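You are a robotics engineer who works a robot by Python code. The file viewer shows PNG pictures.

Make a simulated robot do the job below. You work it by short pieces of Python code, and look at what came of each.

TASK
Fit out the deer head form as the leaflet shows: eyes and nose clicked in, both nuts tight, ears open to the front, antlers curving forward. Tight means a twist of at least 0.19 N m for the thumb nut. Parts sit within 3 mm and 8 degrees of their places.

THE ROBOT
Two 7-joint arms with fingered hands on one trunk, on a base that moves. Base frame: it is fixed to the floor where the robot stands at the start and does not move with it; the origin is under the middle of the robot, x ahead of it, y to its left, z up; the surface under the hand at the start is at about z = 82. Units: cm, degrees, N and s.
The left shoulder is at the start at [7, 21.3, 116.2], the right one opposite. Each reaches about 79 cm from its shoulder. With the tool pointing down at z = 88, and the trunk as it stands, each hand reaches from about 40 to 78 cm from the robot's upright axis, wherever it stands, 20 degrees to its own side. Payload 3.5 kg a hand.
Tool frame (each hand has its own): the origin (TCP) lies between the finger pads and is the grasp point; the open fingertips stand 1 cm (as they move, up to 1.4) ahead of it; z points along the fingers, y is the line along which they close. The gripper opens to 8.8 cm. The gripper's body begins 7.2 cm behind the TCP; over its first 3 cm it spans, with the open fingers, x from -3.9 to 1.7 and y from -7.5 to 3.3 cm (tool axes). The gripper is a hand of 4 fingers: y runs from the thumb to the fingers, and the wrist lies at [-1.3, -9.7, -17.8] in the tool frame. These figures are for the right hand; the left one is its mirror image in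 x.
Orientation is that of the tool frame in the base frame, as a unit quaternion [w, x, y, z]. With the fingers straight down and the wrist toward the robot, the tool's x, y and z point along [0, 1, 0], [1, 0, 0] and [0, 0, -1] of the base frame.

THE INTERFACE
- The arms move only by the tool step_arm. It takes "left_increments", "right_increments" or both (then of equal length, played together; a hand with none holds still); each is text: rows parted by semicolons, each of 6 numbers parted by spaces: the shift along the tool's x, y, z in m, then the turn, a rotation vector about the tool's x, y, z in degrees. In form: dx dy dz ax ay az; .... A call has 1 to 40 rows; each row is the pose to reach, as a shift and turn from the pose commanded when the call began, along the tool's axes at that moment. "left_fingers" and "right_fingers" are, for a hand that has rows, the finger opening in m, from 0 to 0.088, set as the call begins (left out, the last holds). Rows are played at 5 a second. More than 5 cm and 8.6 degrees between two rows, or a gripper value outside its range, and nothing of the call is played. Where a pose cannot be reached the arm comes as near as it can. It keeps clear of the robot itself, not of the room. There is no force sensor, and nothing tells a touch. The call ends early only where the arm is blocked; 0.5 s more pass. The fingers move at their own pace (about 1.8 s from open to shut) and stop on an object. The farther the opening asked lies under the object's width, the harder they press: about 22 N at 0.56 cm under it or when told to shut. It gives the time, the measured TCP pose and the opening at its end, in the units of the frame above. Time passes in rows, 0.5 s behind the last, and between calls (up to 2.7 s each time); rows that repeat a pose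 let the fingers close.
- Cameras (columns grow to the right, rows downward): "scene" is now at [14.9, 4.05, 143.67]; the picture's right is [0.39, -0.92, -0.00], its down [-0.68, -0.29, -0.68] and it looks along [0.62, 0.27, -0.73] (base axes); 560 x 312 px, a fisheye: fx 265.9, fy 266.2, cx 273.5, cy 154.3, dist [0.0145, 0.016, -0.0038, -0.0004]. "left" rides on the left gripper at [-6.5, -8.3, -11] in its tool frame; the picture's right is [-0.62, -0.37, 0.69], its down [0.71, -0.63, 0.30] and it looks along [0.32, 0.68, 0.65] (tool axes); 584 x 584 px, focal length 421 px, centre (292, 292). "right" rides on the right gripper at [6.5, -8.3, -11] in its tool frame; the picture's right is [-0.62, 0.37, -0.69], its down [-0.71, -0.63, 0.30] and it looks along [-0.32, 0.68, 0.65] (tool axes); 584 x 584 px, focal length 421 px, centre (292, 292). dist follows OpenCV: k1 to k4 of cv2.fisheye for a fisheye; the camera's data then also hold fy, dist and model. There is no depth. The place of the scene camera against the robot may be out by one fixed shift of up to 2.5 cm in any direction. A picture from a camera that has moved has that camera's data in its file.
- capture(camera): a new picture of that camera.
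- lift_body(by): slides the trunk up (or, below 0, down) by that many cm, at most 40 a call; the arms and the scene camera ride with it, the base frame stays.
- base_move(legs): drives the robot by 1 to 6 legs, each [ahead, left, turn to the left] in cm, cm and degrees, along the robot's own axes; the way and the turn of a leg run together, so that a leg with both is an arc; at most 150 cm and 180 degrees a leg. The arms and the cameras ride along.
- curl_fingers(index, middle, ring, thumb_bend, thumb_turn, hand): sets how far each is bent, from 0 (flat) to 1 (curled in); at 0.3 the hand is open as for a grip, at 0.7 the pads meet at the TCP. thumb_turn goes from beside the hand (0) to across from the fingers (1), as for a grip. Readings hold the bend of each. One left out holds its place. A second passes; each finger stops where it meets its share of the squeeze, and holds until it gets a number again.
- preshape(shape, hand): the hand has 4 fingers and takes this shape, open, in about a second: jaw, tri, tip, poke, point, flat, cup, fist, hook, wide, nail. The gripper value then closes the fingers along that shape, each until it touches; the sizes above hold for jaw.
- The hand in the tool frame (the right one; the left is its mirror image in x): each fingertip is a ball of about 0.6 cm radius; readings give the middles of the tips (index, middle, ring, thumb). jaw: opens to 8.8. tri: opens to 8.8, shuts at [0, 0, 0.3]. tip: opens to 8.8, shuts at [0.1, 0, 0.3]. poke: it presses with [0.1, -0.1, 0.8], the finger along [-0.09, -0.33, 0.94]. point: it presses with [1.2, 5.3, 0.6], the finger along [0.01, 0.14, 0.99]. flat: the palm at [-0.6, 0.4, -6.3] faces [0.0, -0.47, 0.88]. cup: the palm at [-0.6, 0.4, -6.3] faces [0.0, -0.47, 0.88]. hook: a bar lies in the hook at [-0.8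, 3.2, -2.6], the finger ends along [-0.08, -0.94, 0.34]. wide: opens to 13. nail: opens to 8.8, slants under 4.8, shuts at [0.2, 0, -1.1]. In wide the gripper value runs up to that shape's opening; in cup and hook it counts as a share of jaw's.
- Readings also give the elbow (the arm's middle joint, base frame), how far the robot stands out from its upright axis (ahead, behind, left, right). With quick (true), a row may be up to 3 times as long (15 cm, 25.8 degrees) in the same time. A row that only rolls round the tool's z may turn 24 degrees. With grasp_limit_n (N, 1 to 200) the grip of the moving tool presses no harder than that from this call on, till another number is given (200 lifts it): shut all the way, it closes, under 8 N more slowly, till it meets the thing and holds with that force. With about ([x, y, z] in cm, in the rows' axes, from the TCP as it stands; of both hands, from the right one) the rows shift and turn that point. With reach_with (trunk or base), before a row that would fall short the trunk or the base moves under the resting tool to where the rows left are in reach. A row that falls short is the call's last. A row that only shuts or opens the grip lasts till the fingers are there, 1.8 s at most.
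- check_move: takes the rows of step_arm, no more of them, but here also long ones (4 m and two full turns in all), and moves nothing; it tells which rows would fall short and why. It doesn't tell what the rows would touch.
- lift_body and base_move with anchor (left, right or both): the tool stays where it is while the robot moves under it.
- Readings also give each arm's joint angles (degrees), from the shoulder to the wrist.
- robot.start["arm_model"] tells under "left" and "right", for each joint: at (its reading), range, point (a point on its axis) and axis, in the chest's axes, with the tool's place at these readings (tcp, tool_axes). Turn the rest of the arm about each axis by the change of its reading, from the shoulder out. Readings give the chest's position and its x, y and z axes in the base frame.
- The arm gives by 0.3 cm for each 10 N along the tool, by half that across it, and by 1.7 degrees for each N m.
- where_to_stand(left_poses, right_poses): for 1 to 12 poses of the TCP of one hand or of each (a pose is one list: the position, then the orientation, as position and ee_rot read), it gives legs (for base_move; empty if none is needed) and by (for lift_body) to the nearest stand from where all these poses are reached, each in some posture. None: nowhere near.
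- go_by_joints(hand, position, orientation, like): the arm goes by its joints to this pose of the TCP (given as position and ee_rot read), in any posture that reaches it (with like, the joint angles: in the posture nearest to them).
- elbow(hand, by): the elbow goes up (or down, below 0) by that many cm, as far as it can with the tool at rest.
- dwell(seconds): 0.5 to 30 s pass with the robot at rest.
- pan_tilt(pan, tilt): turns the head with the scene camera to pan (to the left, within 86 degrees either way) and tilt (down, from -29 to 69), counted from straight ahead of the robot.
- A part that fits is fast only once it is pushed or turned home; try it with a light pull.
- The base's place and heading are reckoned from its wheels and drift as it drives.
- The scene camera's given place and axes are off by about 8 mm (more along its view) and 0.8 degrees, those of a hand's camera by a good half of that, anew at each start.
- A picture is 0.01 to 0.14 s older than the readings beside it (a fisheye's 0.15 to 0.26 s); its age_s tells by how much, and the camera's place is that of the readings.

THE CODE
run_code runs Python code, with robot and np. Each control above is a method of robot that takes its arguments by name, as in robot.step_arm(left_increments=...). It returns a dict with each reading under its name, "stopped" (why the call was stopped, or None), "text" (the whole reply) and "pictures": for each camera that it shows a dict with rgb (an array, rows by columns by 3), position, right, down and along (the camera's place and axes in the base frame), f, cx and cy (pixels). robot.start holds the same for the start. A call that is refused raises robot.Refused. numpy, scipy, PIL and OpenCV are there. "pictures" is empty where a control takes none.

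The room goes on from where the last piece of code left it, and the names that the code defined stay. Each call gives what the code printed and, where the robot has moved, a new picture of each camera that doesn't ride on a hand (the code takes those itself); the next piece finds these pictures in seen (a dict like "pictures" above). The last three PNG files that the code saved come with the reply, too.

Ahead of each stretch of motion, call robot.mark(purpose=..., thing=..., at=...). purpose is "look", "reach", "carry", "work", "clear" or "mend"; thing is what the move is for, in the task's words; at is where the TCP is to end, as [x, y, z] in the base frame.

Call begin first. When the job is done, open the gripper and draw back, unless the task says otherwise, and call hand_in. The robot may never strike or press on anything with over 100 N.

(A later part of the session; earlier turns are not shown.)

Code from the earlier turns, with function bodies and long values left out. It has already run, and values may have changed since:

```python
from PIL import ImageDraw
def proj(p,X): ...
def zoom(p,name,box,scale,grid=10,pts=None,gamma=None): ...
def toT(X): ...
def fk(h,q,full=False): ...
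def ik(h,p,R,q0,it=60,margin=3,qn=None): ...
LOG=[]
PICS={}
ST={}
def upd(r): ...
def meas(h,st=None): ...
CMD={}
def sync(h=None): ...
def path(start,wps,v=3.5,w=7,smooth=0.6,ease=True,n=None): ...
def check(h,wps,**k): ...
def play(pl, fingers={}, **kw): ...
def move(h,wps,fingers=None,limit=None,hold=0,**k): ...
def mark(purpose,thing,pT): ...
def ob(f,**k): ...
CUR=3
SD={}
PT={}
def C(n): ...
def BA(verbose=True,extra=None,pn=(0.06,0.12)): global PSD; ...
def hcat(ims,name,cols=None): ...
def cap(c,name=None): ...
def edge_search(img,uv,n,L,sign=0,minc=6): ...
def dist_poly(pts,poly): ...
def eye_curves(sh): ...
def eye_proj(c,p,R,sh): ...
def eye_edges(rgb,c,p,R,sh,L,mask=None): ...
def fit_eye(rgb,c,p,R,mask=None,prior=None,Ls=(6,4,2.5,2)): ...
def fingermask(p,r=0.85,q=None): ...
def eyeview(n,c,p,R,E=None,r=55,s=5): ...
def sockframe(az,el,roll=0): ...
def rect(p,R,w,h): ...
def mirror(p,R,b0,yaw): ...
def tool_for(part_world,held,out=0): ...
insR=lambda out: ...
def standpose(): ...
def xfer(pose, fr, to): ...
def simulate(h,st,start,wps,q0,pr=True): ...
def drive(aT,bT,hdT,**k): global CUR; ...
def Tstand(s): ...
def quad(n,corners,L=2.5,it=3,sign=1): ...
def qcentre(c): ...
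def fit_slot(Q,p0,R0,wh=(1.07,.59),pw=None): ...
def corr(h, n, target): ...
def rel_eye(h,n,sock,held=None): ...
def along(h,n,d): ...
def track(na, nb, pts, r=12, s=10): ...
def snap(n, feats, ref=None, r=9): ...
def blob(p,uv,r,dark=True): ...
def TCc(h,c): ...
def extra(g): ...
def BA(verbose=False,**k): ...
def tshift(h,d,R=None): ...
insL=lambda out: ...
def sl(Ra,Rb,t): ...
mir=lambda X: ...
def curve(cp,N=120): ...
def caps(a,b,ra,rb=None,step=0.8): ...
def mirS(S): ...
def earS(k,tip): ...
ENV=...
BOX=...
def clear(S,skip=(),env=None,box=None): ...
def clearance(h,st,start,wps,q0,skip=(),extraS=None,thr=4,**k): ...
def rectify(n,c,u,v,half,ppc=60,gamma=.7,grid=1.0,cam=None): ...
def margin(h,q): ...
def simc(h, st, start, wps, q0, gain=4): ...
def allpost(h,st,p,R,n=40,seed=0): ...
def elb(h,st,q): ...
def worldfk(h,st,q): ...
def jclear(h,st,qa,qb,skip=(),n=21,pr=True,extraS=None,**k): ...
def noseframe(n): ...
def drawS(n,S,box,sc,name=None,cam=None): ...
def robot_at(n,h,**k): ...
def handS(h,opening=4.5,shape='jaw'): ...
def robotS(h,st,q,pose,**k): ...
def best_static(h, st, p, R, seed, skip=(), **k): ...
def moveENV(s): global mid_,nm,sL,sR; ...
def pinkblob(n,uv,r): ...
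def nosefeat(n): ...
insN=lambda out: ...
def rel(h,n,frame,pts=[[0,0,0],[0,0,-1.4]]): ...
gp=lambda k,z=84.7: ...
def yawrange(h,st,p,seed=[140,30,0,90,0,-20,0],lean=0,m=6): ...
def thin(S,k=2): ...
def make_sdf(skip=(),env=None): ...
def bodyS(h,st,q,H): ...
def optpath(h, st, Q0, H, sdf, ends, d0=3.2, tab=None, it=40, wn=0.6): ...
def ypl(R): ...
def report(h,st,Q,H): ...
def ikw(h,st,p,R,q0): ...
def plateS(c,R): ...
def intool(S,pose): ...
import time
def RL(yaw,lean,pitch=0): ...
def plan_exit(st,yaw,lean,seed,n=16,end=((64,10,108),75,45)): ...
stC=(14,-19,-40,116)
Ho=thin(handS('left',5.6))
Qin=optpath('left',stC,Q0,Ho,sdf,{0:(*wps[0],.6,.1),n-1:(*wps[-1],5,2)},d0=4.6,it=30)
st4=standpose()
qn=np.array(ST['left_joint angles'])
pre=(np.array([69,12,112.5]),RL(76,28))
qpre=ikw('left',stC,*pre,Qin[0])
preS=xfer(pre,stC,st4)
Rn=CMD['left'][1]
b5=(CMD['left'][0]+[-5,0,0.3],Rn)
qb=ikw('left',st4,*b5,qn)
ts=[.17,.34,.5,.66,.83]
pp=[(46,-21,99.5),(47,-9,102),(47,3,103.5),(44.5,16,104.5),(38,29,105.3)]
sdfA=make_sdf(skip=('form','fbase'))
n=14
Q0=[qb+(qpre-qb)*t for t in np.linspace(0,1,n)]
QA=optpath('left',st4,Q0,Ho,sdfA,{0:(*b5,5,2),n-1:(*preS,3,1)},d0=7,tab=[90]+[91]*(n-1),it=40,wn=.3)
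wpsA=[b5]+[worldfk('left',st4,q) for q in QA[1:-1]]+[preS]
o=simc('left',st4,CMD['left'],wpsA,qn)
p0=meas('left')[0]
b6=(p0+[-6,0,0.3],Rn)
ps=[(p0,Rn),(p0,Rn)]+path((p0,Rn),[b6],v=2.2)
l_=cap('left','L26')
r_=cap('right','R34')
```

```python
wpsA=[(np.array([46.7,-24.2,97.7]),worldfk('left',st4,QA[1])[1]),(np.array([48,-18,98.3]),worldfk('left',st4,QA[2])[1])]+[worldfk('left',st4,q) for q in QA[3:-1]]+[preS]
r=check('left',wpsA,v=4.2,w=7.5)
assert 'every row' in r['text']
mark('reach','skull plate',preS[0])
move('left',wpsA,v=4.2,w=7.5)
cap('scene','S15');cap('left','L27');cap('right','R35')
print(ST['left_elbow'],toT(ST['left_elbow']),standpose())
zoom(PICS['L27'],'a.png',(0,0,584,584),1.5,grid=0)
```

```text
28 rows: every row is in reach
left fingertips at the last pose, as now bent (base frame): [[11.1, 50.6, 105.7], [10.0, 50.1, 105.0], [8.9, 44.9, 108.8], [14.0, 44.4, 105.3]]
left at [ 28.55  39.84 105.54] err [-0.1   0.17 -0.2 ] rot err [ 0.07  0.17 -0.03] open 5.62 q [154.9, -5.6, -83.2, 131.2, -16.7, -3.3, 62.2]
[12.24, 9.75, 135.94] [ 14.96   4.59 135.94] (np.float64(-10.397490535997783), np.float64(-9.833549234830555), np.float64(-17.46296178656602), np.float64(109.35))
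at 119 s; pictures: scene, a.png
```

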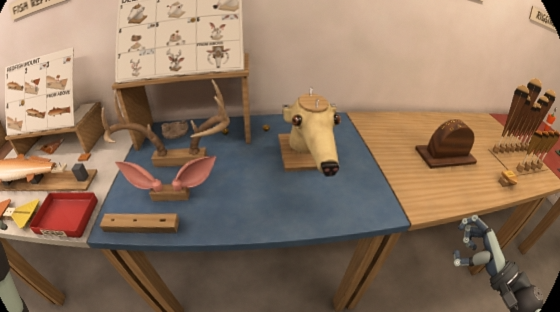

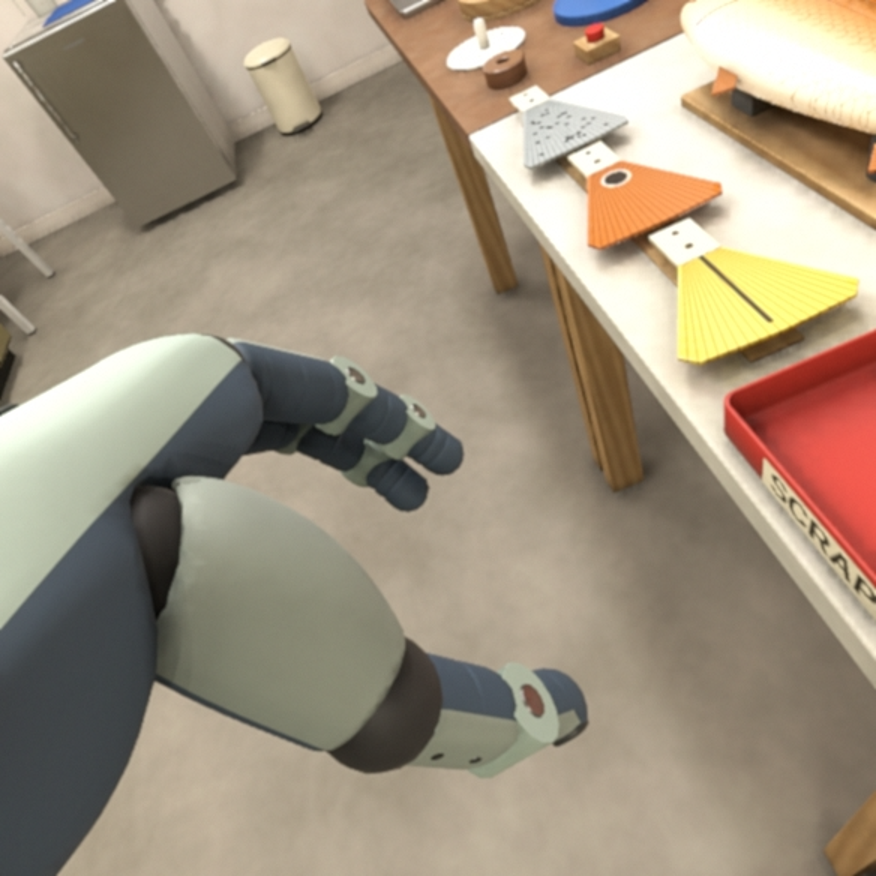

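```python
qL=np.array(ST['left_joint angles'])
s0=np.array(standpose());s1=np.array(stC)
for sg in (-1.5,1.5):
  w=[]
  for t in np.linspace(0,1,21):
    st=s0*(1-t)+s1*t;st[3]=116;st[1]+=sg*4*t*(1-t)
    RS=robotS('left',st,qL,worldfk('left',st,qL));w.append(min(clear(np.vstack(list(RS.values()))).values()))
  print(min(w))
mark('reach','skull plate',pre[0])
upd(robot.lift_body(by=round(116-standpose()[3],1)));sync()
drive(*stC[:3])
print(meas('left')[0],ST['left_joint angles'])
```

```text
8.331399993659566
8.268952272523345
leg [25.962248652131443, 3.6727984549463275, -22.53703821343398]
stand [ 14.12 -19.2  -39.17 116.1 ]
[ 68.73  12.41 112.24] [154.8, -5.7, -83.2, 131.3, -16.8, -3.2, 62.2]
at 123 s; pictures: scene
```

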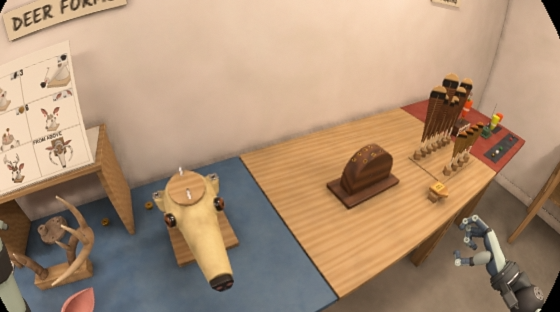

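```python
cap('scene','S16')
mark('look','skull plate',meas('left')[0])
upd(robot.pan_tilt(pan=55,tilt=48))
cap('scene','S17');cap('left','L28');cap('right','R36')
zoom(PICS['S17'],'a.png',(0,0,560,312),2.5,grid=0)
fe=[f for f in PT if np.all(np.isfinite(PT[f]))]
def vis(n,m=8):
    c=C(n);H_,W_=PICS[n]['rgb'].shape[:2];o={}
    for f in PT:
        if (PT[f]-c['position'])@c['along']>4:
            uv=proj(c,PT[f])
            if m<uv[0]<W_-m and m<uv[1]<H_-m: o[f]=uv
    return o
def label(n,name,box=None,sc=2.4,fs=None,gamma=None):
    H_,W_=PICS[n]['rgb'].shape[:2];box=box or (0,0,W_,H_);im=zoom(PICS[n],None,box,sc,0,gamma=gamma);d=ImageDraw.Draw(im)
    for f,uv in vis(n).items():
        if fs and f not in fs: continue
        X,Y=(uv-box[:2]+.5)*sc;d.ellipse([X-2,Y-2,X+2,Y+2],fill=(255,0,0));d.text((X+4,Y-4),f,fill=(255,255,0))
    if name: im.save(name)
    return im
label('L28','b.png');print(list(PT))
```

```text
['earLtip', 'earRtip', 'antLbrow', 'antRbrow', 'antRg2', 'antRg3', 'nosL', 'nosR', 'skHB', 'skHF', 'pedR', 'pedL', 'nut1', 'nut2', 'sockL', 'studBt', 'studFt', 'baseBL', 'baseFL', 'baseFR', 'tabBR', 'eblkBR', 'eblkFR', 'earblkFRt', 'earblkFLb', 'earblkFRb', 'antblkFRt', 'antblkFRb', 'legRFL', 'shelfRt', 'pup2', 'pup1', 'earblkFLt', 'noseS', 'sockR', 'earSL', 'earSR', 'baseBR', 'antLg2', 'antLg3', 'antLtip', 'antRtip', 'studFb', 'studBb', 'eblkBL', 'eblkFL', 'cubeT', 'tabFL', 'eye1b', 'antRbase', 'antLbase', 'phT', 'phB', 'mouthL']
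at 124 s; pictures: scene, a.png, b.png
```

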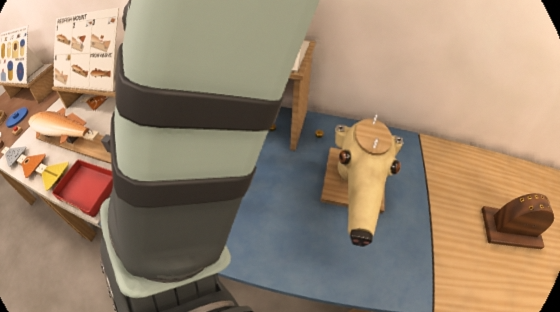

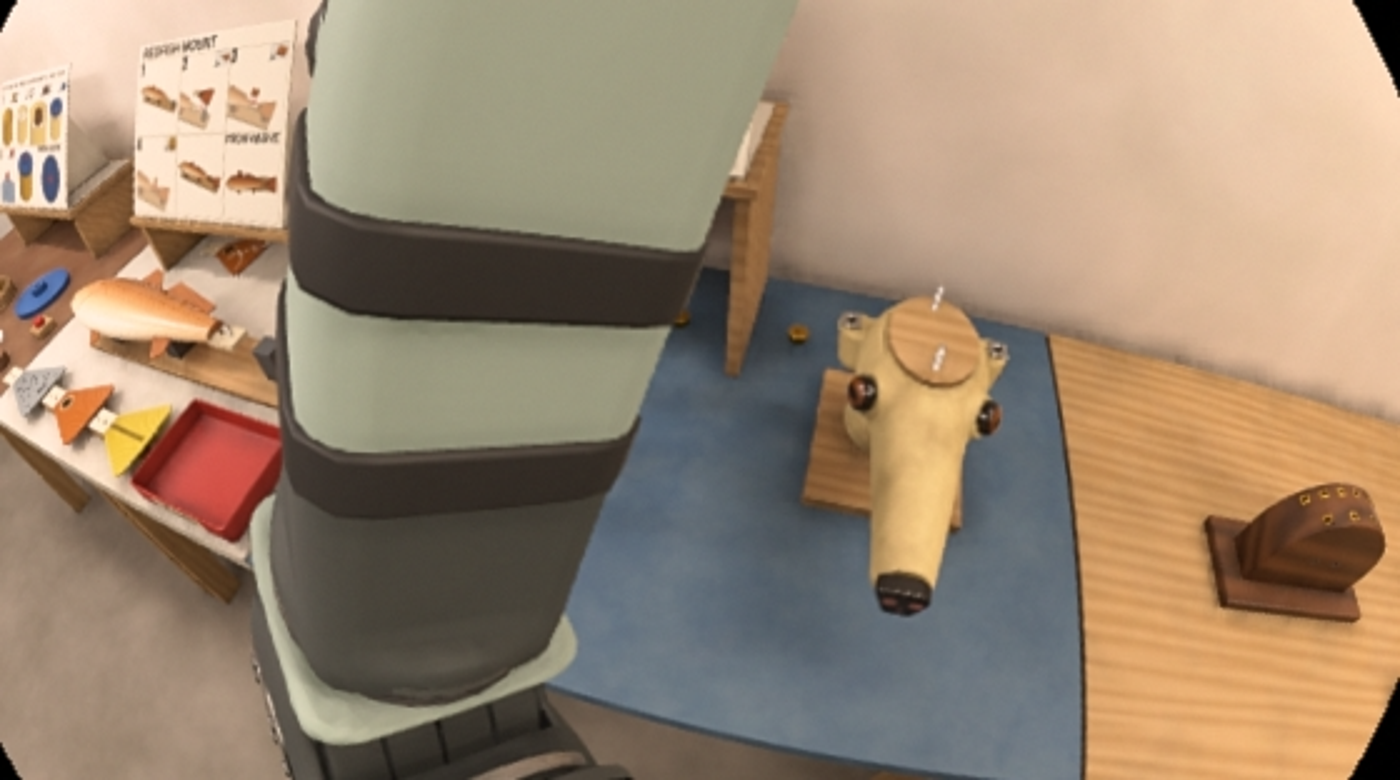

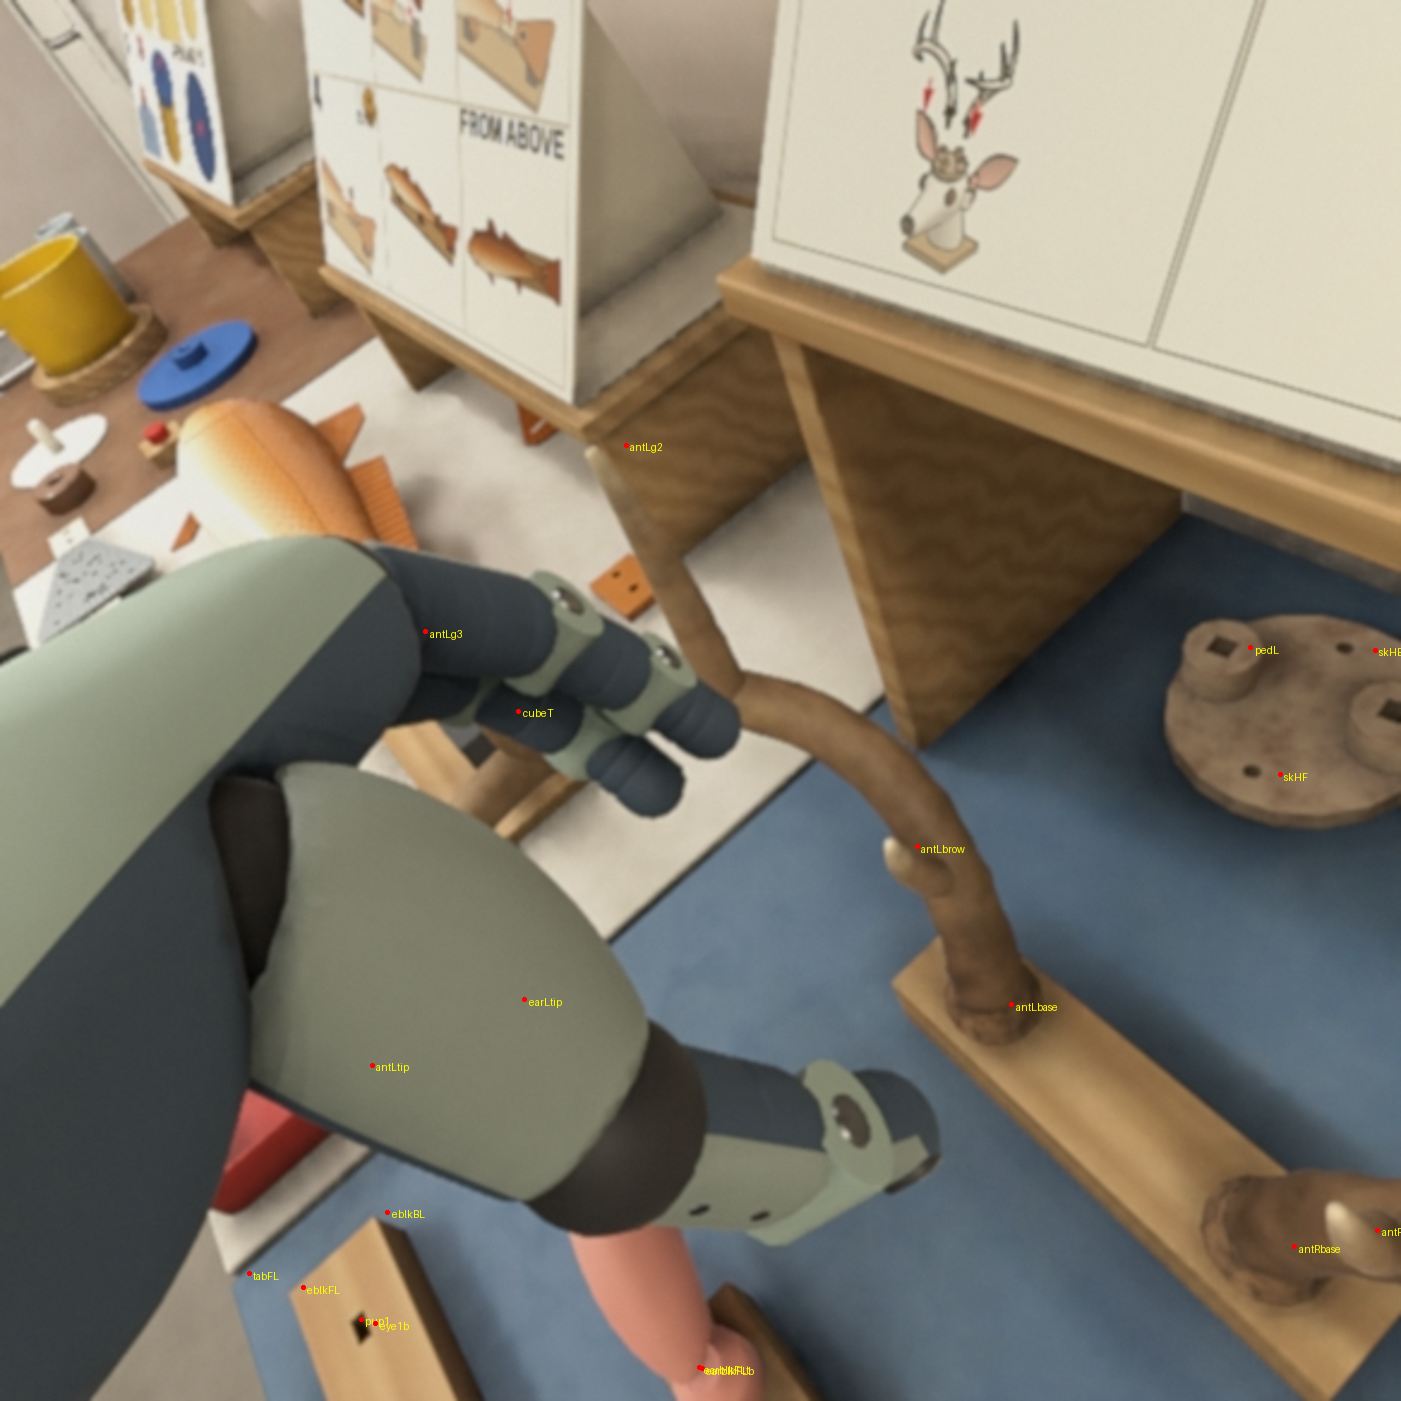

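```python
g={'pedL':(508.5,269),'skHB':(559.5,269.5),'skHF':(521.3,321),'antLg2':(246.5,188.5),'antLbrow':(370.5,352),'antRbrow':(556.5,504.5),'eblkBL':(156.5,507),'eblkFL':(120.5,539),'tabFL':(96,532),'antLbase':(414,417)}
def sheet(n,g,name,r=12,sc=11,cols=5,gamma=.75):
    ims=[]
    for f,(u,v) in g.items():
        im=zoom(PICS[n],None,(round(u)-r,round(v)-r,round(u)+r+1,round(v)+r+1),sc,grid=5,pts=[(u,v)],gamma=gamma);ImageDraw.Draw(im).text((3,im.height-14),f'{n} {f}',fill=(255,255,0));ims.append(im)
    if name: hcat(ims,name,cols)
    return ims
sheet('L28',g,'a.png')
label('S17','b.png',(270,50,450,230),7)
label('S16','c.png',(0,120,260,312),5.4)
```

```text
at 124 s; pictures: a.png, b.png, c.png
```

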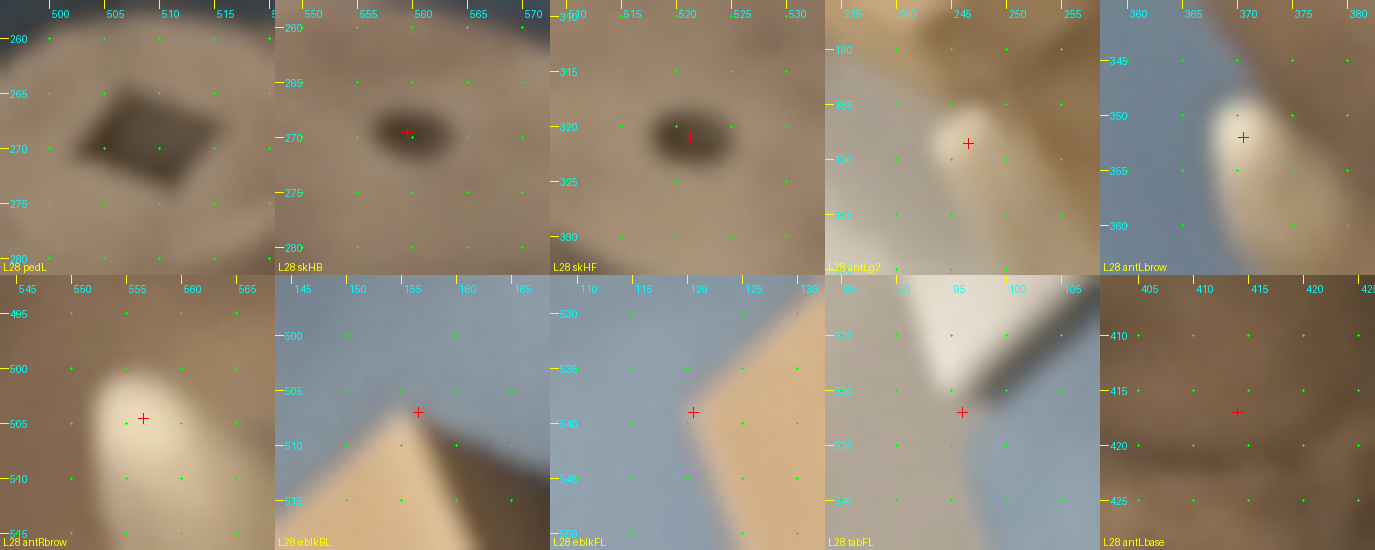

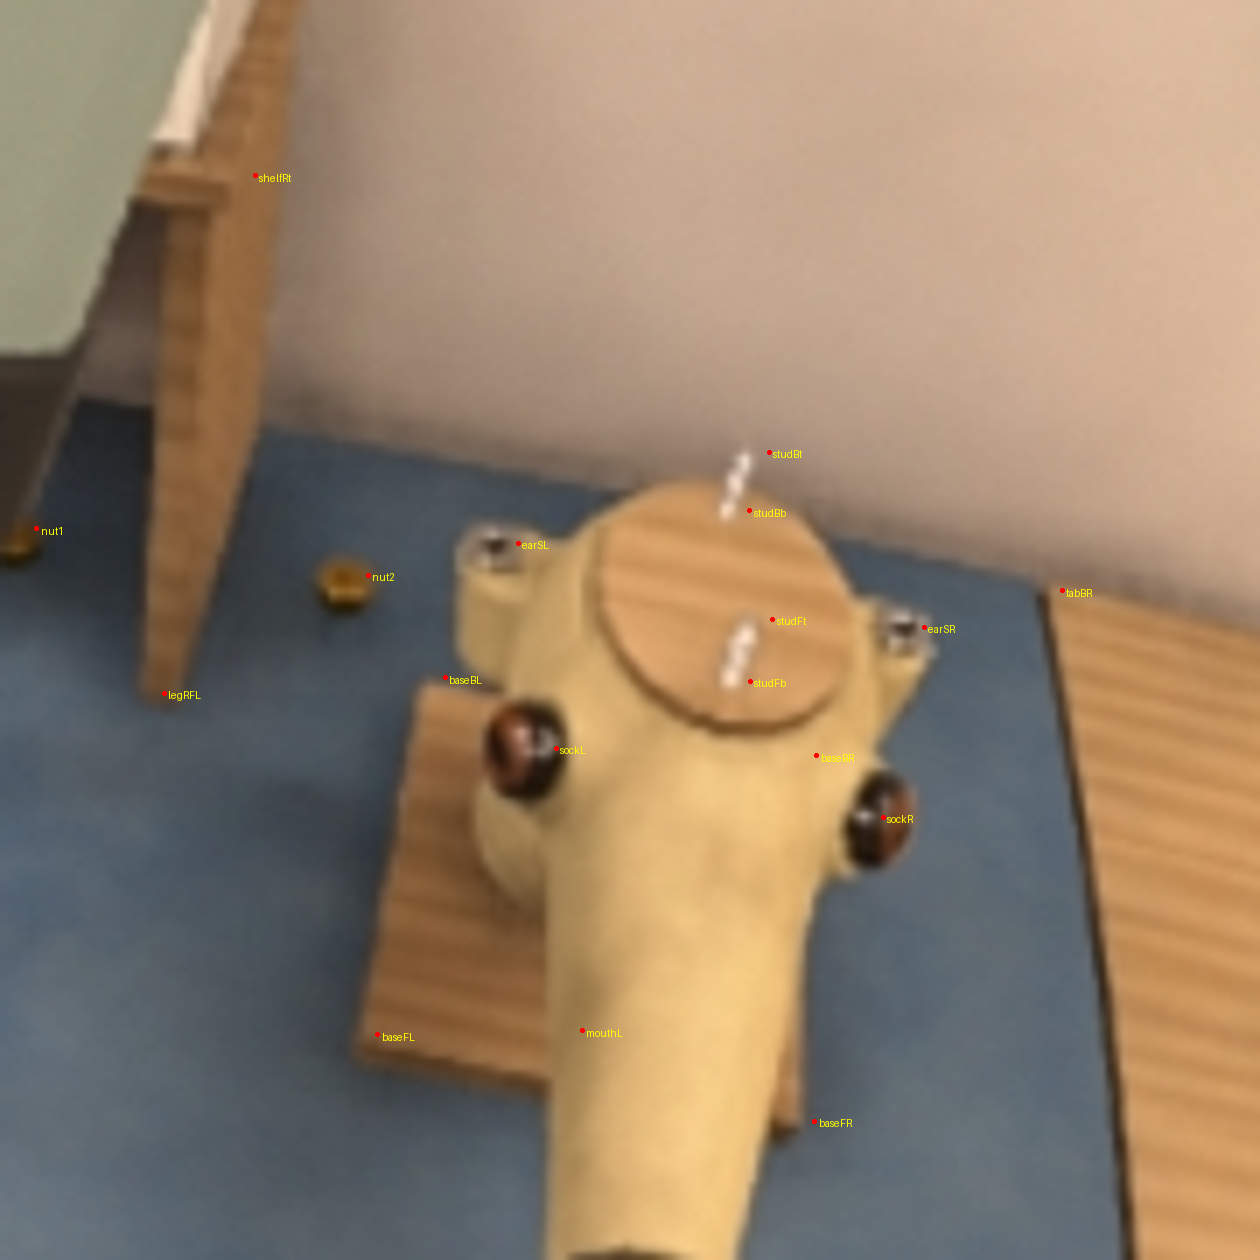

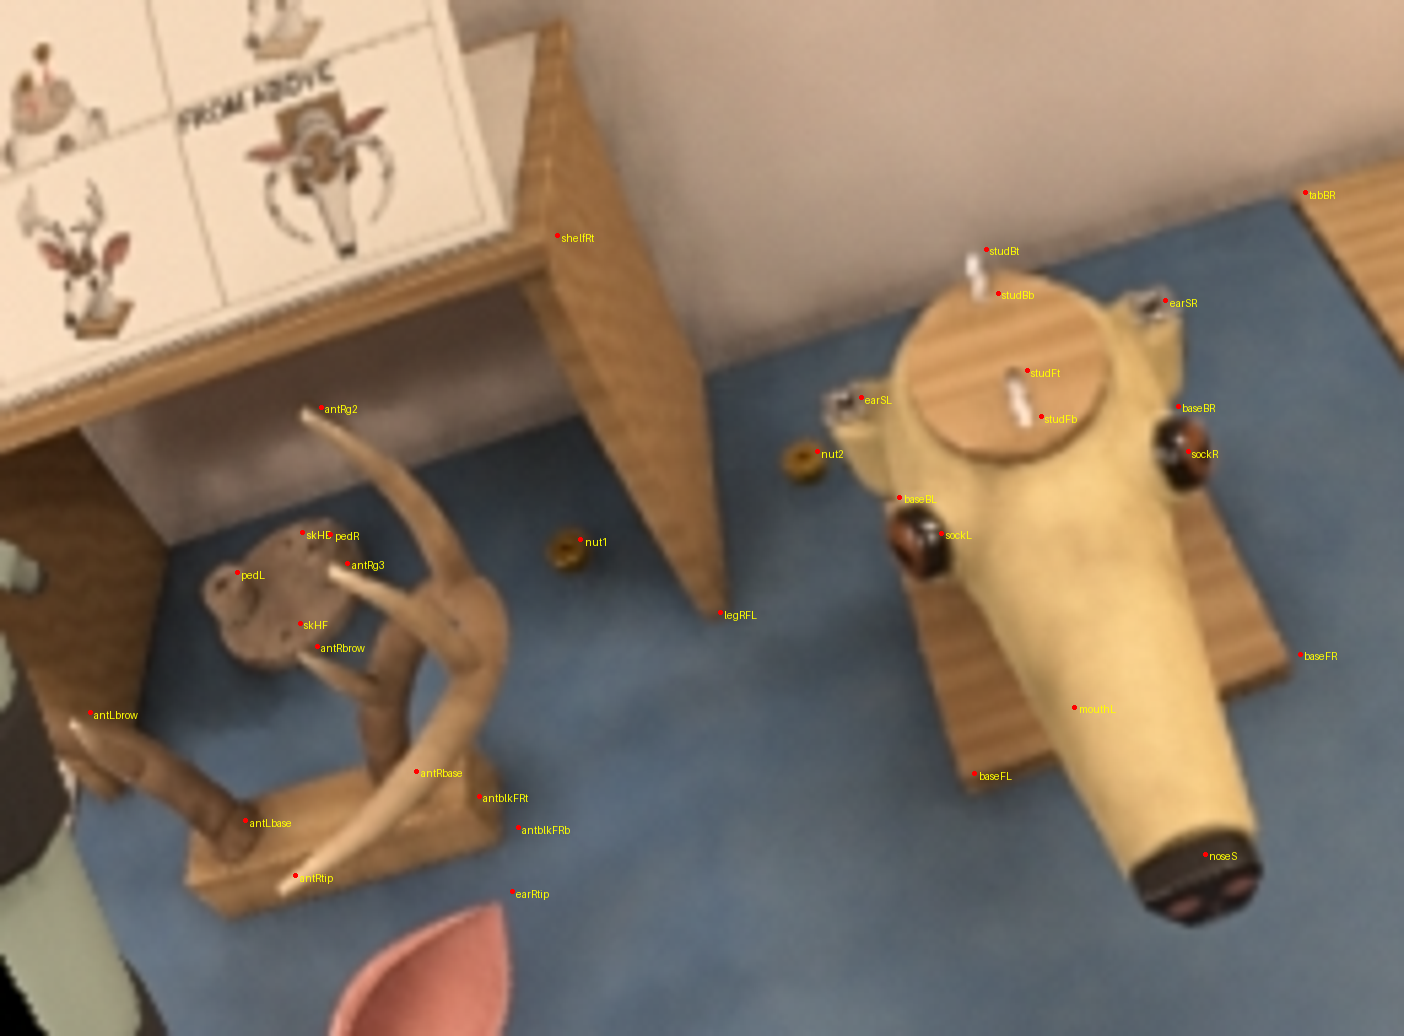

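```python
def obs(n,d):
    for f,uv in d.items(): ob(f,**{n:uv})
obs('L28',{'pedL':(508.9,269.3),'skHB':(560,269.5),'skHF':(521.4,321.1),'antLg2':(246,187.8),'antLbrow':(370.3,351.3),'antRbrow':(555.8,503.8),'eblkBL':(155.4,506.3),'eblkFL':(119.6,538.4)})
obs('S17',{'studBt':(375.9,114.5),'studBb':(373.1,123.5),'studFt':(376.5,138.5),'studFb':(373.5,147.6),'earSL':(340.1,127.6),'earSR':(398.5,139.5),'nut2':(318.6,132.4),'baseBL':(329.5,146.8),'baseFL':(320.1,198.4),'legRFL':(289.6,149.5),'tabBR':(418.2,134.1)})
obs('S16',{'studBt':(179.5,166.5),'studBb':(181.2,174.7),'studFt':(187.1,188.8),'studFb':(189.3,198),'earSL':(156,194.1),'earSR':(212.6,176),'nut2':(148,204.1),'nut1':(104.3,220.6),'antRg2':(55.8,196),'antRg3':(60.8,224.9),'antRbrow':(55.2,240.6),'antLbrow':(13.2,253),'antRtip':(51.5,284.1),'earRtip':(91.9,286.7),'baseFL':(177.5,263.9),'baseFR':(238.2,242.1),'skHB':(52.6,220.4),'skHF':(52.5,236.9),'pedL':(40.6,227.6),'tabBR':(238.6,156)})
PT0={k:v.copy() for k,v in PT.items()};print(CUR,{k:v.round(2) for k,v in SD.items()})
t0=time.time();BA();print(time.time()-t0,{k:v.round(2) for k,v in SD.items()})
for f in ['pedL','pedR','skHF','skHB','nut1','nut2','studFt','studBt','studFb','studBb','earSL','earSR','antLbrow','antRbrow','shelfRt']: print(f,PT[f],PSD[f],(PT[f]-PT0[f]).round(2),(Tstand(4)((PT0[f],np.eye(3)))[0]-PT[f]).round(2))
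```

```text
6 {0: array([-0.76,  0.44,  0.01, -0.04, -0.12,  0.33]), 1: array([-0.79,  0.59,  0.01, -0.04, -0.01,  1.09]), 2: array([-0.82,  1.08,  0.01, -0.04, -0.07,  1.18]), 3: array([-0.71,  1.2 ,  0.05, -0.08, -0.08,  1.52]), 4: array([-0.39,  0.84, -0.02,  0.02, -0.07,  0.75]), 5: array([0., 0., 0., 0., 0., 0.])}
rms 0.5213809630313218 prior rms 0.45264799037618153 it 4
  outlier baseBL L0 [-2.56  0.13]
  outlier tabFL L1 [ 3.15 -0.44]
  outlier antLbase L1 [-0.76  2.29]
  outlier baseFL R27 [-0.71  1.9 ]
  outlier pup1 R5 [1.98 0.85]
  outlier antRtip R5 [-0.25  2.36]
left [-0.21 -0.02  0.3   0.29  0.34  0.79] +- [0.05 0.05 0.05 0.07 0.08 0.07]
right [-0.21 -0.02 -1.03 -0.51  0.01  0.74] +- [0.05 0.05 0.05 0.09 0.08 0.08]
1.3676023483276367 {0: array([-1.05,  0.71,  0.01, -0.04, -0.07,  1.05]), 1: array([-1.02,  0.91,  0.01, -0.02,  0.02,  1.76]), 2: array([-1.05,  1.39, -0.01, -0.03, -0.03,  1.88]), 3: array([-0.98,  1.52,  0.01, -0.07, -0.04,  2.24]), 4: array([-0.65,  1.12, -0.03,  0.03, -0.01,  1.47]), 5: array([-0.29,  0.31,  0.  ,  0.06,  0.18,  0.7 ])}
pedL [94.97 22.59 85.51] [0.19 0.14 0.21] [-0.53  1.01 -0.1 ] [-0.69  1.53  0.09]
pedR [96.02 15.54 85.4 ] [0.19 0.13 0.17] [-0.41  1.03 -0.1 ] [-0.63  1.54  0.08]
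skHF [91.53 18.54 83.27] [0.17 0.13 0.2 ] [-0.47  0.96 -0.11] [-0.65  1.49  0.09]
skHB [99.43 19.59 83.25] [0.18 0.13 0.18] [-0.48  1.07 -0.1 ] [-0.67  1.58  0.09]
nut1 [91.36 -1.5  83.57] [0.15 0.12 0.14] [-0.2   0.96 -0.09] [-0.4   1.49  0.07]
nut2 [ 92.53 -16.87  83.72] [0.19 0.13 0.16] [-0.01  0.96 -0.09] [-0.2   1.51  0.06]
studFt [ 70.36 -29.84 105.24] [0.13 0.1  0.09] [ 0.15  0.67 -0.07] [-0.03  1.23  0.03]
studBt [ 78.33 -29.74 105.26] [0.14 0.11 0.09] [ 0.16  0.77 -0.08] [-0.04  1.33  0.04]
studFb [ 70.36 -29.87 102.69] [0.13 0.1  0.08] [ 0.15  0.67 -0.08] [-0.03  1.23  0.04]
studBb [ 78.35 -29.73 102.76] [0.14 0.11 0.09] [ 0.15  0.77 -0.08] [-0.04  1.33  0.04]
earSL [ 78.29 -22.46  99.35] [0.19 0.12 0.13] [ 0.07  0.78 -0.08] [-0.14  1.33  0.04]
earSR [ 78.51 -37.01  99.42] [0.17 0.11 0.12] [ 0.23  0.76 -0.08] [0.07 1.35 0.04]
antLbrow [74.64 19.68 97.67] [0.1  0.11 0.1 ] [-0.47  0.75 -0.07] [-0.68  1.26  0.06]
antRbrow [74.77  5.85 97.71] [0.09 0.09 0.09] [-0.29  0.76 -0.07] [-0.51  1.26  0.05]
shelfRt [ 83.12 -11.57 108.83] [0.16 0.12 0.12] [-0.07  0.84 -0.07] [-0.28  1.38  0.04]
at 124 s; pictures: none, as the robot has not moved
```

```python
moveENV(5)
for f,k in (('antLbrow','antL'),('antRbrow','antR'),('antRg2','antR'),('antRtip','antR')):
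    d=ENV[k][:,:3]-PT[f];print(f,d[np.linalg.norm(d,axis=1).argmin()].round(2))
S=np.vstack([ENV['antL'],ENV['antR']])
im=drawS('L28',S,(150,100,584,584),2.6)
d=ImageDraw.Draw(im);lo,hi=BOX['shelf']
for z in (lo[2],hi[2]):
    for b in np.arange(10,hi[1],1.):
        X,Y=(proj(C('L28'),np.array([lo[0],b,z]))-[150,100]+.5)*2.6;d.ellipse([X-2,Y-2,X+2,Y+2],fill=(0,255,255))
im.save('a.png')
drawS('S16',S,(0,160,130,312),8,'b.png')
print(BOX['shelf'],BOX['wall'],standpose())
```

```text
antLbrow [ 0.09 -0.    0.03]
antRbrow [-0.05 -0.01 -0.03]
antRg2 [-0.04  0.03 -0.01]
antRtip [-0.01  0.04  0.04]
(array([ 82.46, -11.46, 107.2 ]), array([104.06,  36.94, 108.9 ])) (array([ 103.8 , -197.28,   -0.15]), array([119.5 , 202.72, 299.85])) (np.float64(14.128590967013167), np.float64(-19.193689517308393), np.float64(-39.173949065799775), np.float64(116.1))
at 124 s; pictures: a.png, b.png
```

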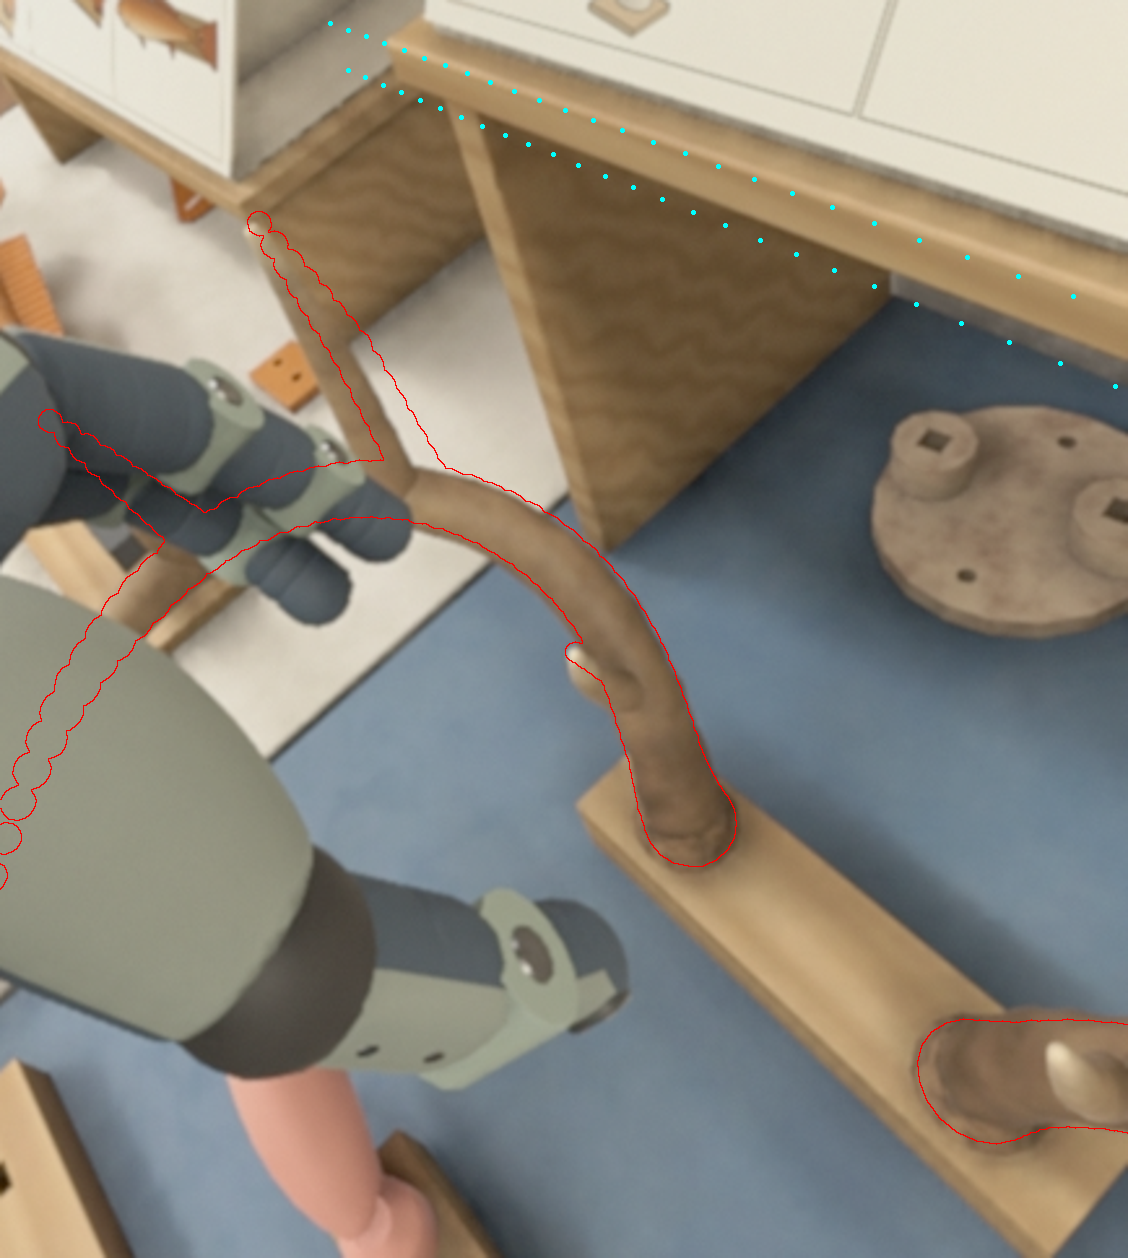

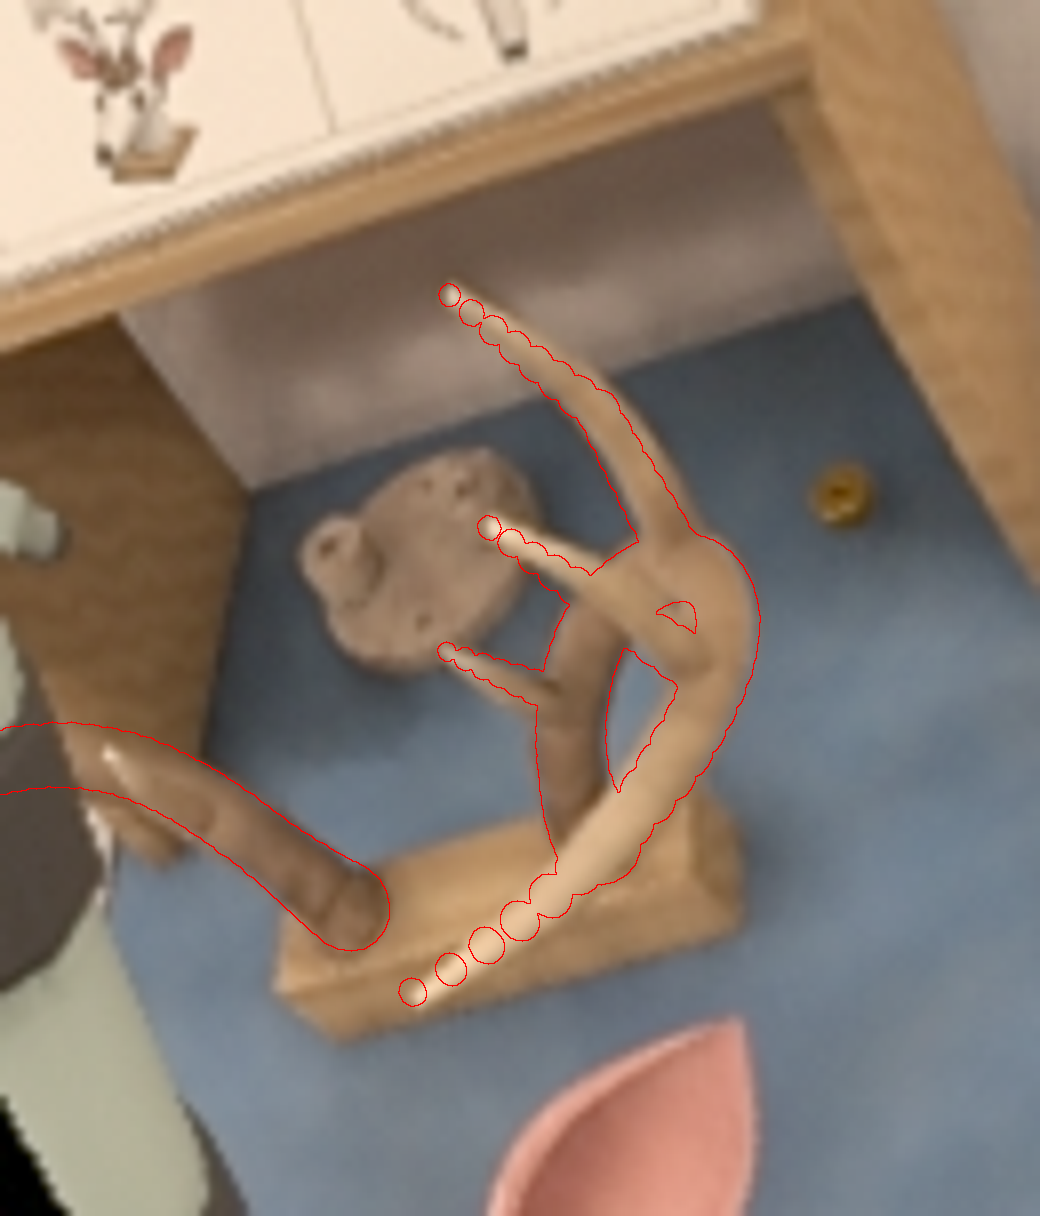

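```python
for n in ('L25','L26','L28'):
    s=PICS[n]['st'];print(n,s['left_opening'],s['left_shape'],s['left_fingertips'],s['left_bend'])
print([ (L['left_opening'],L['left_fingertips']) for L in LOG if L.get('left_shape')=='tri'][:3])
print([ (L['right_opening'],L['right_fingertips']) for L in LOG if L.get('right_shape')=='tri'][:8])
```

```text
L25 3.36 tri [[-0.7, 2.2, 0.33], [0.81, 2.13, 0.39], [2.07, -0.5, -5.37], [0.03, -2.63, 0.25]] [0.56, 0.55, 1.0, 0.55, 1.0]
L26 5.62 tri [[-0.67, 3.32, 0.26], [0.65, 3.4, 0.3], [2.13, -0.6, -4.66], [-0.01, -3.45, 0.32]] [0.45, 0.45, 0.95, 0.44, 1.0]
L28 5.62 tri [[-0.67, 3.32, 0.26], [0.65, 3.4, 0.3], [2.13, -0.6, -4.66], [-0.01, -3.45, 0.32]] [0.45, 0.45, 0.95, 0.44, 1.0]
[(8.21, [[-0.78, 4.89, 0.27], [0.65, 4.41, 0.56], [2.07, -0.6, -4.65], [-0.11, -4.76, 0.22]]), (5.71, [[-0.66, 3.35, 0.38], [0.71, 3.4, 0.22], [2.07, -0.6, -4.65], [-0.03, -3.51, 0.31]]), (5.71, [[-0.66, 3.35, 0.38], [0.71, 3.4, 0.22], [2.07, -0.6, -4.65], [-0.03, -3.51, 0.31]])]
[(8.64, [[0.75, 4.89, 0.22], [-0.72, 4.96, 0.27], [-2.1, -0.6, -4.31], [-0.07, -4.99, 0.09]]), (5.65, [[0.74, 3.35, 0.44], [-0.72, 3.29, 0.36], [-2.16, -0.59, -4.59], [-0.07, -3.23, 0.29]]), (4.78, [[0.67, 3.0, 0.35], [-0.67, 2.92, 0.22], [-2.16, -0.59, -4.59], [0.04, -3.13, 0.2]]), (4.77, [[0.67, 3.0, 0.35], [-0.67, 2.92, 0.22], [-2.16, -0.59, -4.59], [0.04, -3.13, 0.2]]), (4.77, [[0.67, 3.0, 0.35], [-0.67, 2.92, 0.22], [-2.16, -0.59, -4.59], [0.04, -3.13, 0.2]]), (4.79, [[0.67, 3.0, 0.35], [-0.71, 2.97, 0.33], [-2.16, -0.59, -4.59], [0.04, -3.13, 0.2]]), (3.89, [[0.78, 2.61, 0.4], [-0.89, 2.28, 0.29], [-2.16, -0.59, -4.59], [0.07, -2.69, 0.3]]), (2.46, [[0.87, 1.87, 0.26], [-0.78, 1.59, 0.29], [-2.1, -0.65, -4.95], [-0.02, -1.89, 0.22]])]
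at 124 s; pictures: none, as the robot has not moved
```

```python
stC=standpose();qL=np.array(ST['left_joint angles']);sdf=make_sdf(skip=('table','form','fbase','eyeblk'))
Rg=RL(81,38);gc=np.array([PT['pedL'][0],PT['pedL'][1],84.55]);G=(gc-0.3*Rg[:,2],Rg);preG=(G[0]+[-1.7,0.2,2.9],Rg)
Q0=[qL]+list(Qin[1:]);n=len(Q0)
Qin=optpath('left',stC,Q0,Ho,sdf,{0:(*CMD['left'],5,2),n-1:(*preG,5,2)},d0=4.6,it=30);report('left',stC,Qin,Ho)
wpsIn=[worldfk('left',stC,q) for q in Qin[1:-1]]+[preG]
def swivel(h,st,q,H,steps=(-36,-24,-12,0,12,24,36),skip=('table',)):
    p,R=fk(h,q);o=[]
    for s in steps:
        qq=q.copy();Np=None
        for i in range(int(abs(s)/6)):
            pp,RR,pts,axs=fk(h,qq,True);N=np.linalg.svd(np.r_[np.cross(axs,pp-pts).T,15*axs.T])[2][-1];N=N*np.sign(s)*np.sign(N[2]) if Np is None else N*np.sign(N@Np);Np=N
            qq,e=ik(h,p,R,qq+N*6,margin=1)
        cl=clear(bodyS(h,st,qq,H)[0],skip);k=min(cl,key=cl.get);o.append(f'J3 {qq[2]:.0f} ez {elb(h,st,qq)[2]:.0f} {k} {cl[k]:.1f}')
    print(' | '.join(o))
for q in Qin[[4,7,10,13]]: swivel('left',stC,q,Ho)
swivel('left',stC,ikw('left',stC,*G,Qin[-1]),Ho)
o=simc('left',stC,CMD['left'],wpsIn,qL)
for q,e in o[::2]+[o[-1]]: print(q.round(),round(e,2))
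_=check('left',wpsIn)
```

```text
[ 68.8  12.4 112.2] [77.  0. 28.] antL 11.4 low 110.9 [151.  -6. -86. 131. -21.  -3.  64.]
[ 70.8  12.8 109.6] [74.  2. 26.] shelf 9.4 low 108.6 [147.  -1. -83. 129. -21.   2.  63.]
[ 72.8  13.1 107.1] [70.  3. 25.] shelf 7.3 low 105.9 [144.   4. -79. 126. -20.   8.  62.]
[ 74.6  13.4 104.5] [67.  6. 24.] shelf 5.7 low 103.2 [140.   8. -76. 124. -19.  14.  61.]
[ 76.4  13.6 102. ] [64.  8. 24.] shelf 4.3 low 100.5 [136.  12. -73. 121. -18.  19.  61.]
[78.3 13.8 99.6] [61. 10. 24.] shelf 3.7 low 98.0 [131.  16. -69. 118. -17.  25.  62.]
[80.2 14.1 97.3] [58. 12. 23.] shelf 3.6 low 95.6 [126.  19. -65. 113. -14.  28.  63.]
[82.2 14.6 95.3] [56. 14. 23.] antL 3.9 low 93.5 [122.  22. -62. 108. -12.  30.  64.]
[84.2 15.3 93.5] [56. 15. 23.] shelf 3.3 low 91.6 [118.  26. -59. 102.  -9.  30.  67.]
[86.2 16.3 92. ] [58. 14. 25.] shelf 3.3 low 90.2 [116.  29. -56.  95.  -7.  26.  70.]
[88.1 17.6 90.8] [63. 12. 27.] antL 3.7 low 89.1 [114.  34. -53.  87.  -4.  21.  74.]
[89.9 19.1 89.7] [68.  9. 31.] antL 3.8 low 88.2 [112.  38. -49.  79.  -2.  16.  79.]
[91.5 20.8 88.6] [75.  5. 35.] shelf 3.5 low 87.4 [109.  44. -45.  70.  -0.  10.  84.]
[93.  22.8 87.6] [81.  0. 38.] shelf 2.8 low 86.7 [105.  49. -39.  60.   1.   3.  89.]
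J3 -87 ez 128 shelf 4.3 | J3 -82 ez 131 shelf 4.3 | J3 -77 ez 134 shelf 4.3 | J3 -73 ez 136 shelf 4.3 | J3 -68 ez 138 shelf 4.3 | J3 -64 ez 139 shelf 4.3 | J3 -60 ez 140 shelf 4.3
J3 -76 ez 121 antR 3.5 | J3 -71 ez 124 antL 3.9 | J3 -66 ez 127 antL 3.9 | J3 -62 ez 129 antL 3.9 | J3 -58 ez 131 antL 3.9 | J3 -55 ez 132 antL 3.9 | J3 -52 ez 133 antL 3.9
J3 -67 ez 118 antR -0.0 | J3 -62 ez 120 antR 1.4 | J3 -57 ez 122 antR 2.6 | J3 -53 ez 124 antL 3.7 | J3 -49 ez 125 antL 3.7 | J3 -45 ez 127 antL 3.7 | J3 -41 ez 127 antL 3.7
J3 -56 ez 115 antR 1.2 | J3 -50 ez 117 antR 2.3 | J3 -45 ez 118 shelf 2.8 | J3 -39 ez 119 shelf 2.8 | J3 -34 ez 119 shelf 2.8 | J3 -28 ez 120 shelf 2.8 | J3 -22 ez 120 shelf 2.7
J3 -49 ez 112 antR 0.4 | J3 -43 ez 113 antR 1.2 | J3 -36 ez 114 antR 2.0 | J3 -30 ez 114 antR 2.9 | J3 -23 ez 115 antR 3.6 | J3 -16 ez 115 shelf 3.6 | J3 -9 ez 115 shelf 3.5
[151.  -4. -82. 130. -18.  -0.  63.] 0.01
[143.   6. -77. 125. -18.  11.  61.] 0.0
[134.  15. -69. 119. -16.  23.  61.] 0.0
[124.  23. -62. 109. -11.  29.  63.] 0.0
[116.  31. -54.  93.  -5.  25.  70.] 0.0
[112.  41. -47.  76.  -1.  14.  80.] 0.0
[107.  49. -40.  62.   1.   5.  86.] 0.0
[106.  50. -38.  59.   1.   3.  87.] 0.0
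14 rows: every row is in reach
left fingertips at the last pose, as now bent (base frame): [[78.3, 58.8, 87.9], [77.2, 58.6, 87.1], [74.0, 53.8, 90.1], [79.2, 52.0, 87.5]]
at 124 s; pictures: scene
```

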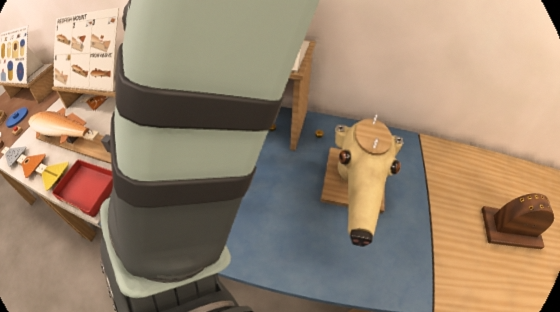

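```python
mark('reach','skull plate',G[0])
move('left',wpsIn[:7],v=3)
print(Qin[7].round(),standpose())
cap('left','L29');cap('scene','S18')
label('L29','a.png',sc=2.2)
qL=np.array(ST['left_joint angles']);_=clearance('left',standpose(),CMD['left'],wpsIn[7:]+[G],qL,opening=5.6,skip=('table',))
```

```text
left at [82.15 14.53 95.47] err [-0.02 -0.07  0.16] rot err [-0.1   0.14 -0.12] open 5.62 q [126.2, 24.2, -60.7, 109.1, -9.5, 30.0, 60.9]
[122.  22. -62. 108. -12.  30.  64.] (np.float64(14.21373611923003), np.float64(-19.141246185473285), np.float64(-39.173949065799775), np.float64(116.11))
clearance {('hand', 'antL'): (3.5, 5), ('hand', 'shelf'): (2.8, 1), ('wrist', 'shelf'): (3.0, 6), ('wrist', 'antL'): (3.9, 6), ('fore', 'shelf'): (3.3, 6), ('fore', 'antR'): (3.3, 8), ('wrist', 'antR'): (3.9, 8)} of 9 ik err 0.01
at 127 s; pictures: scene, a.png
```

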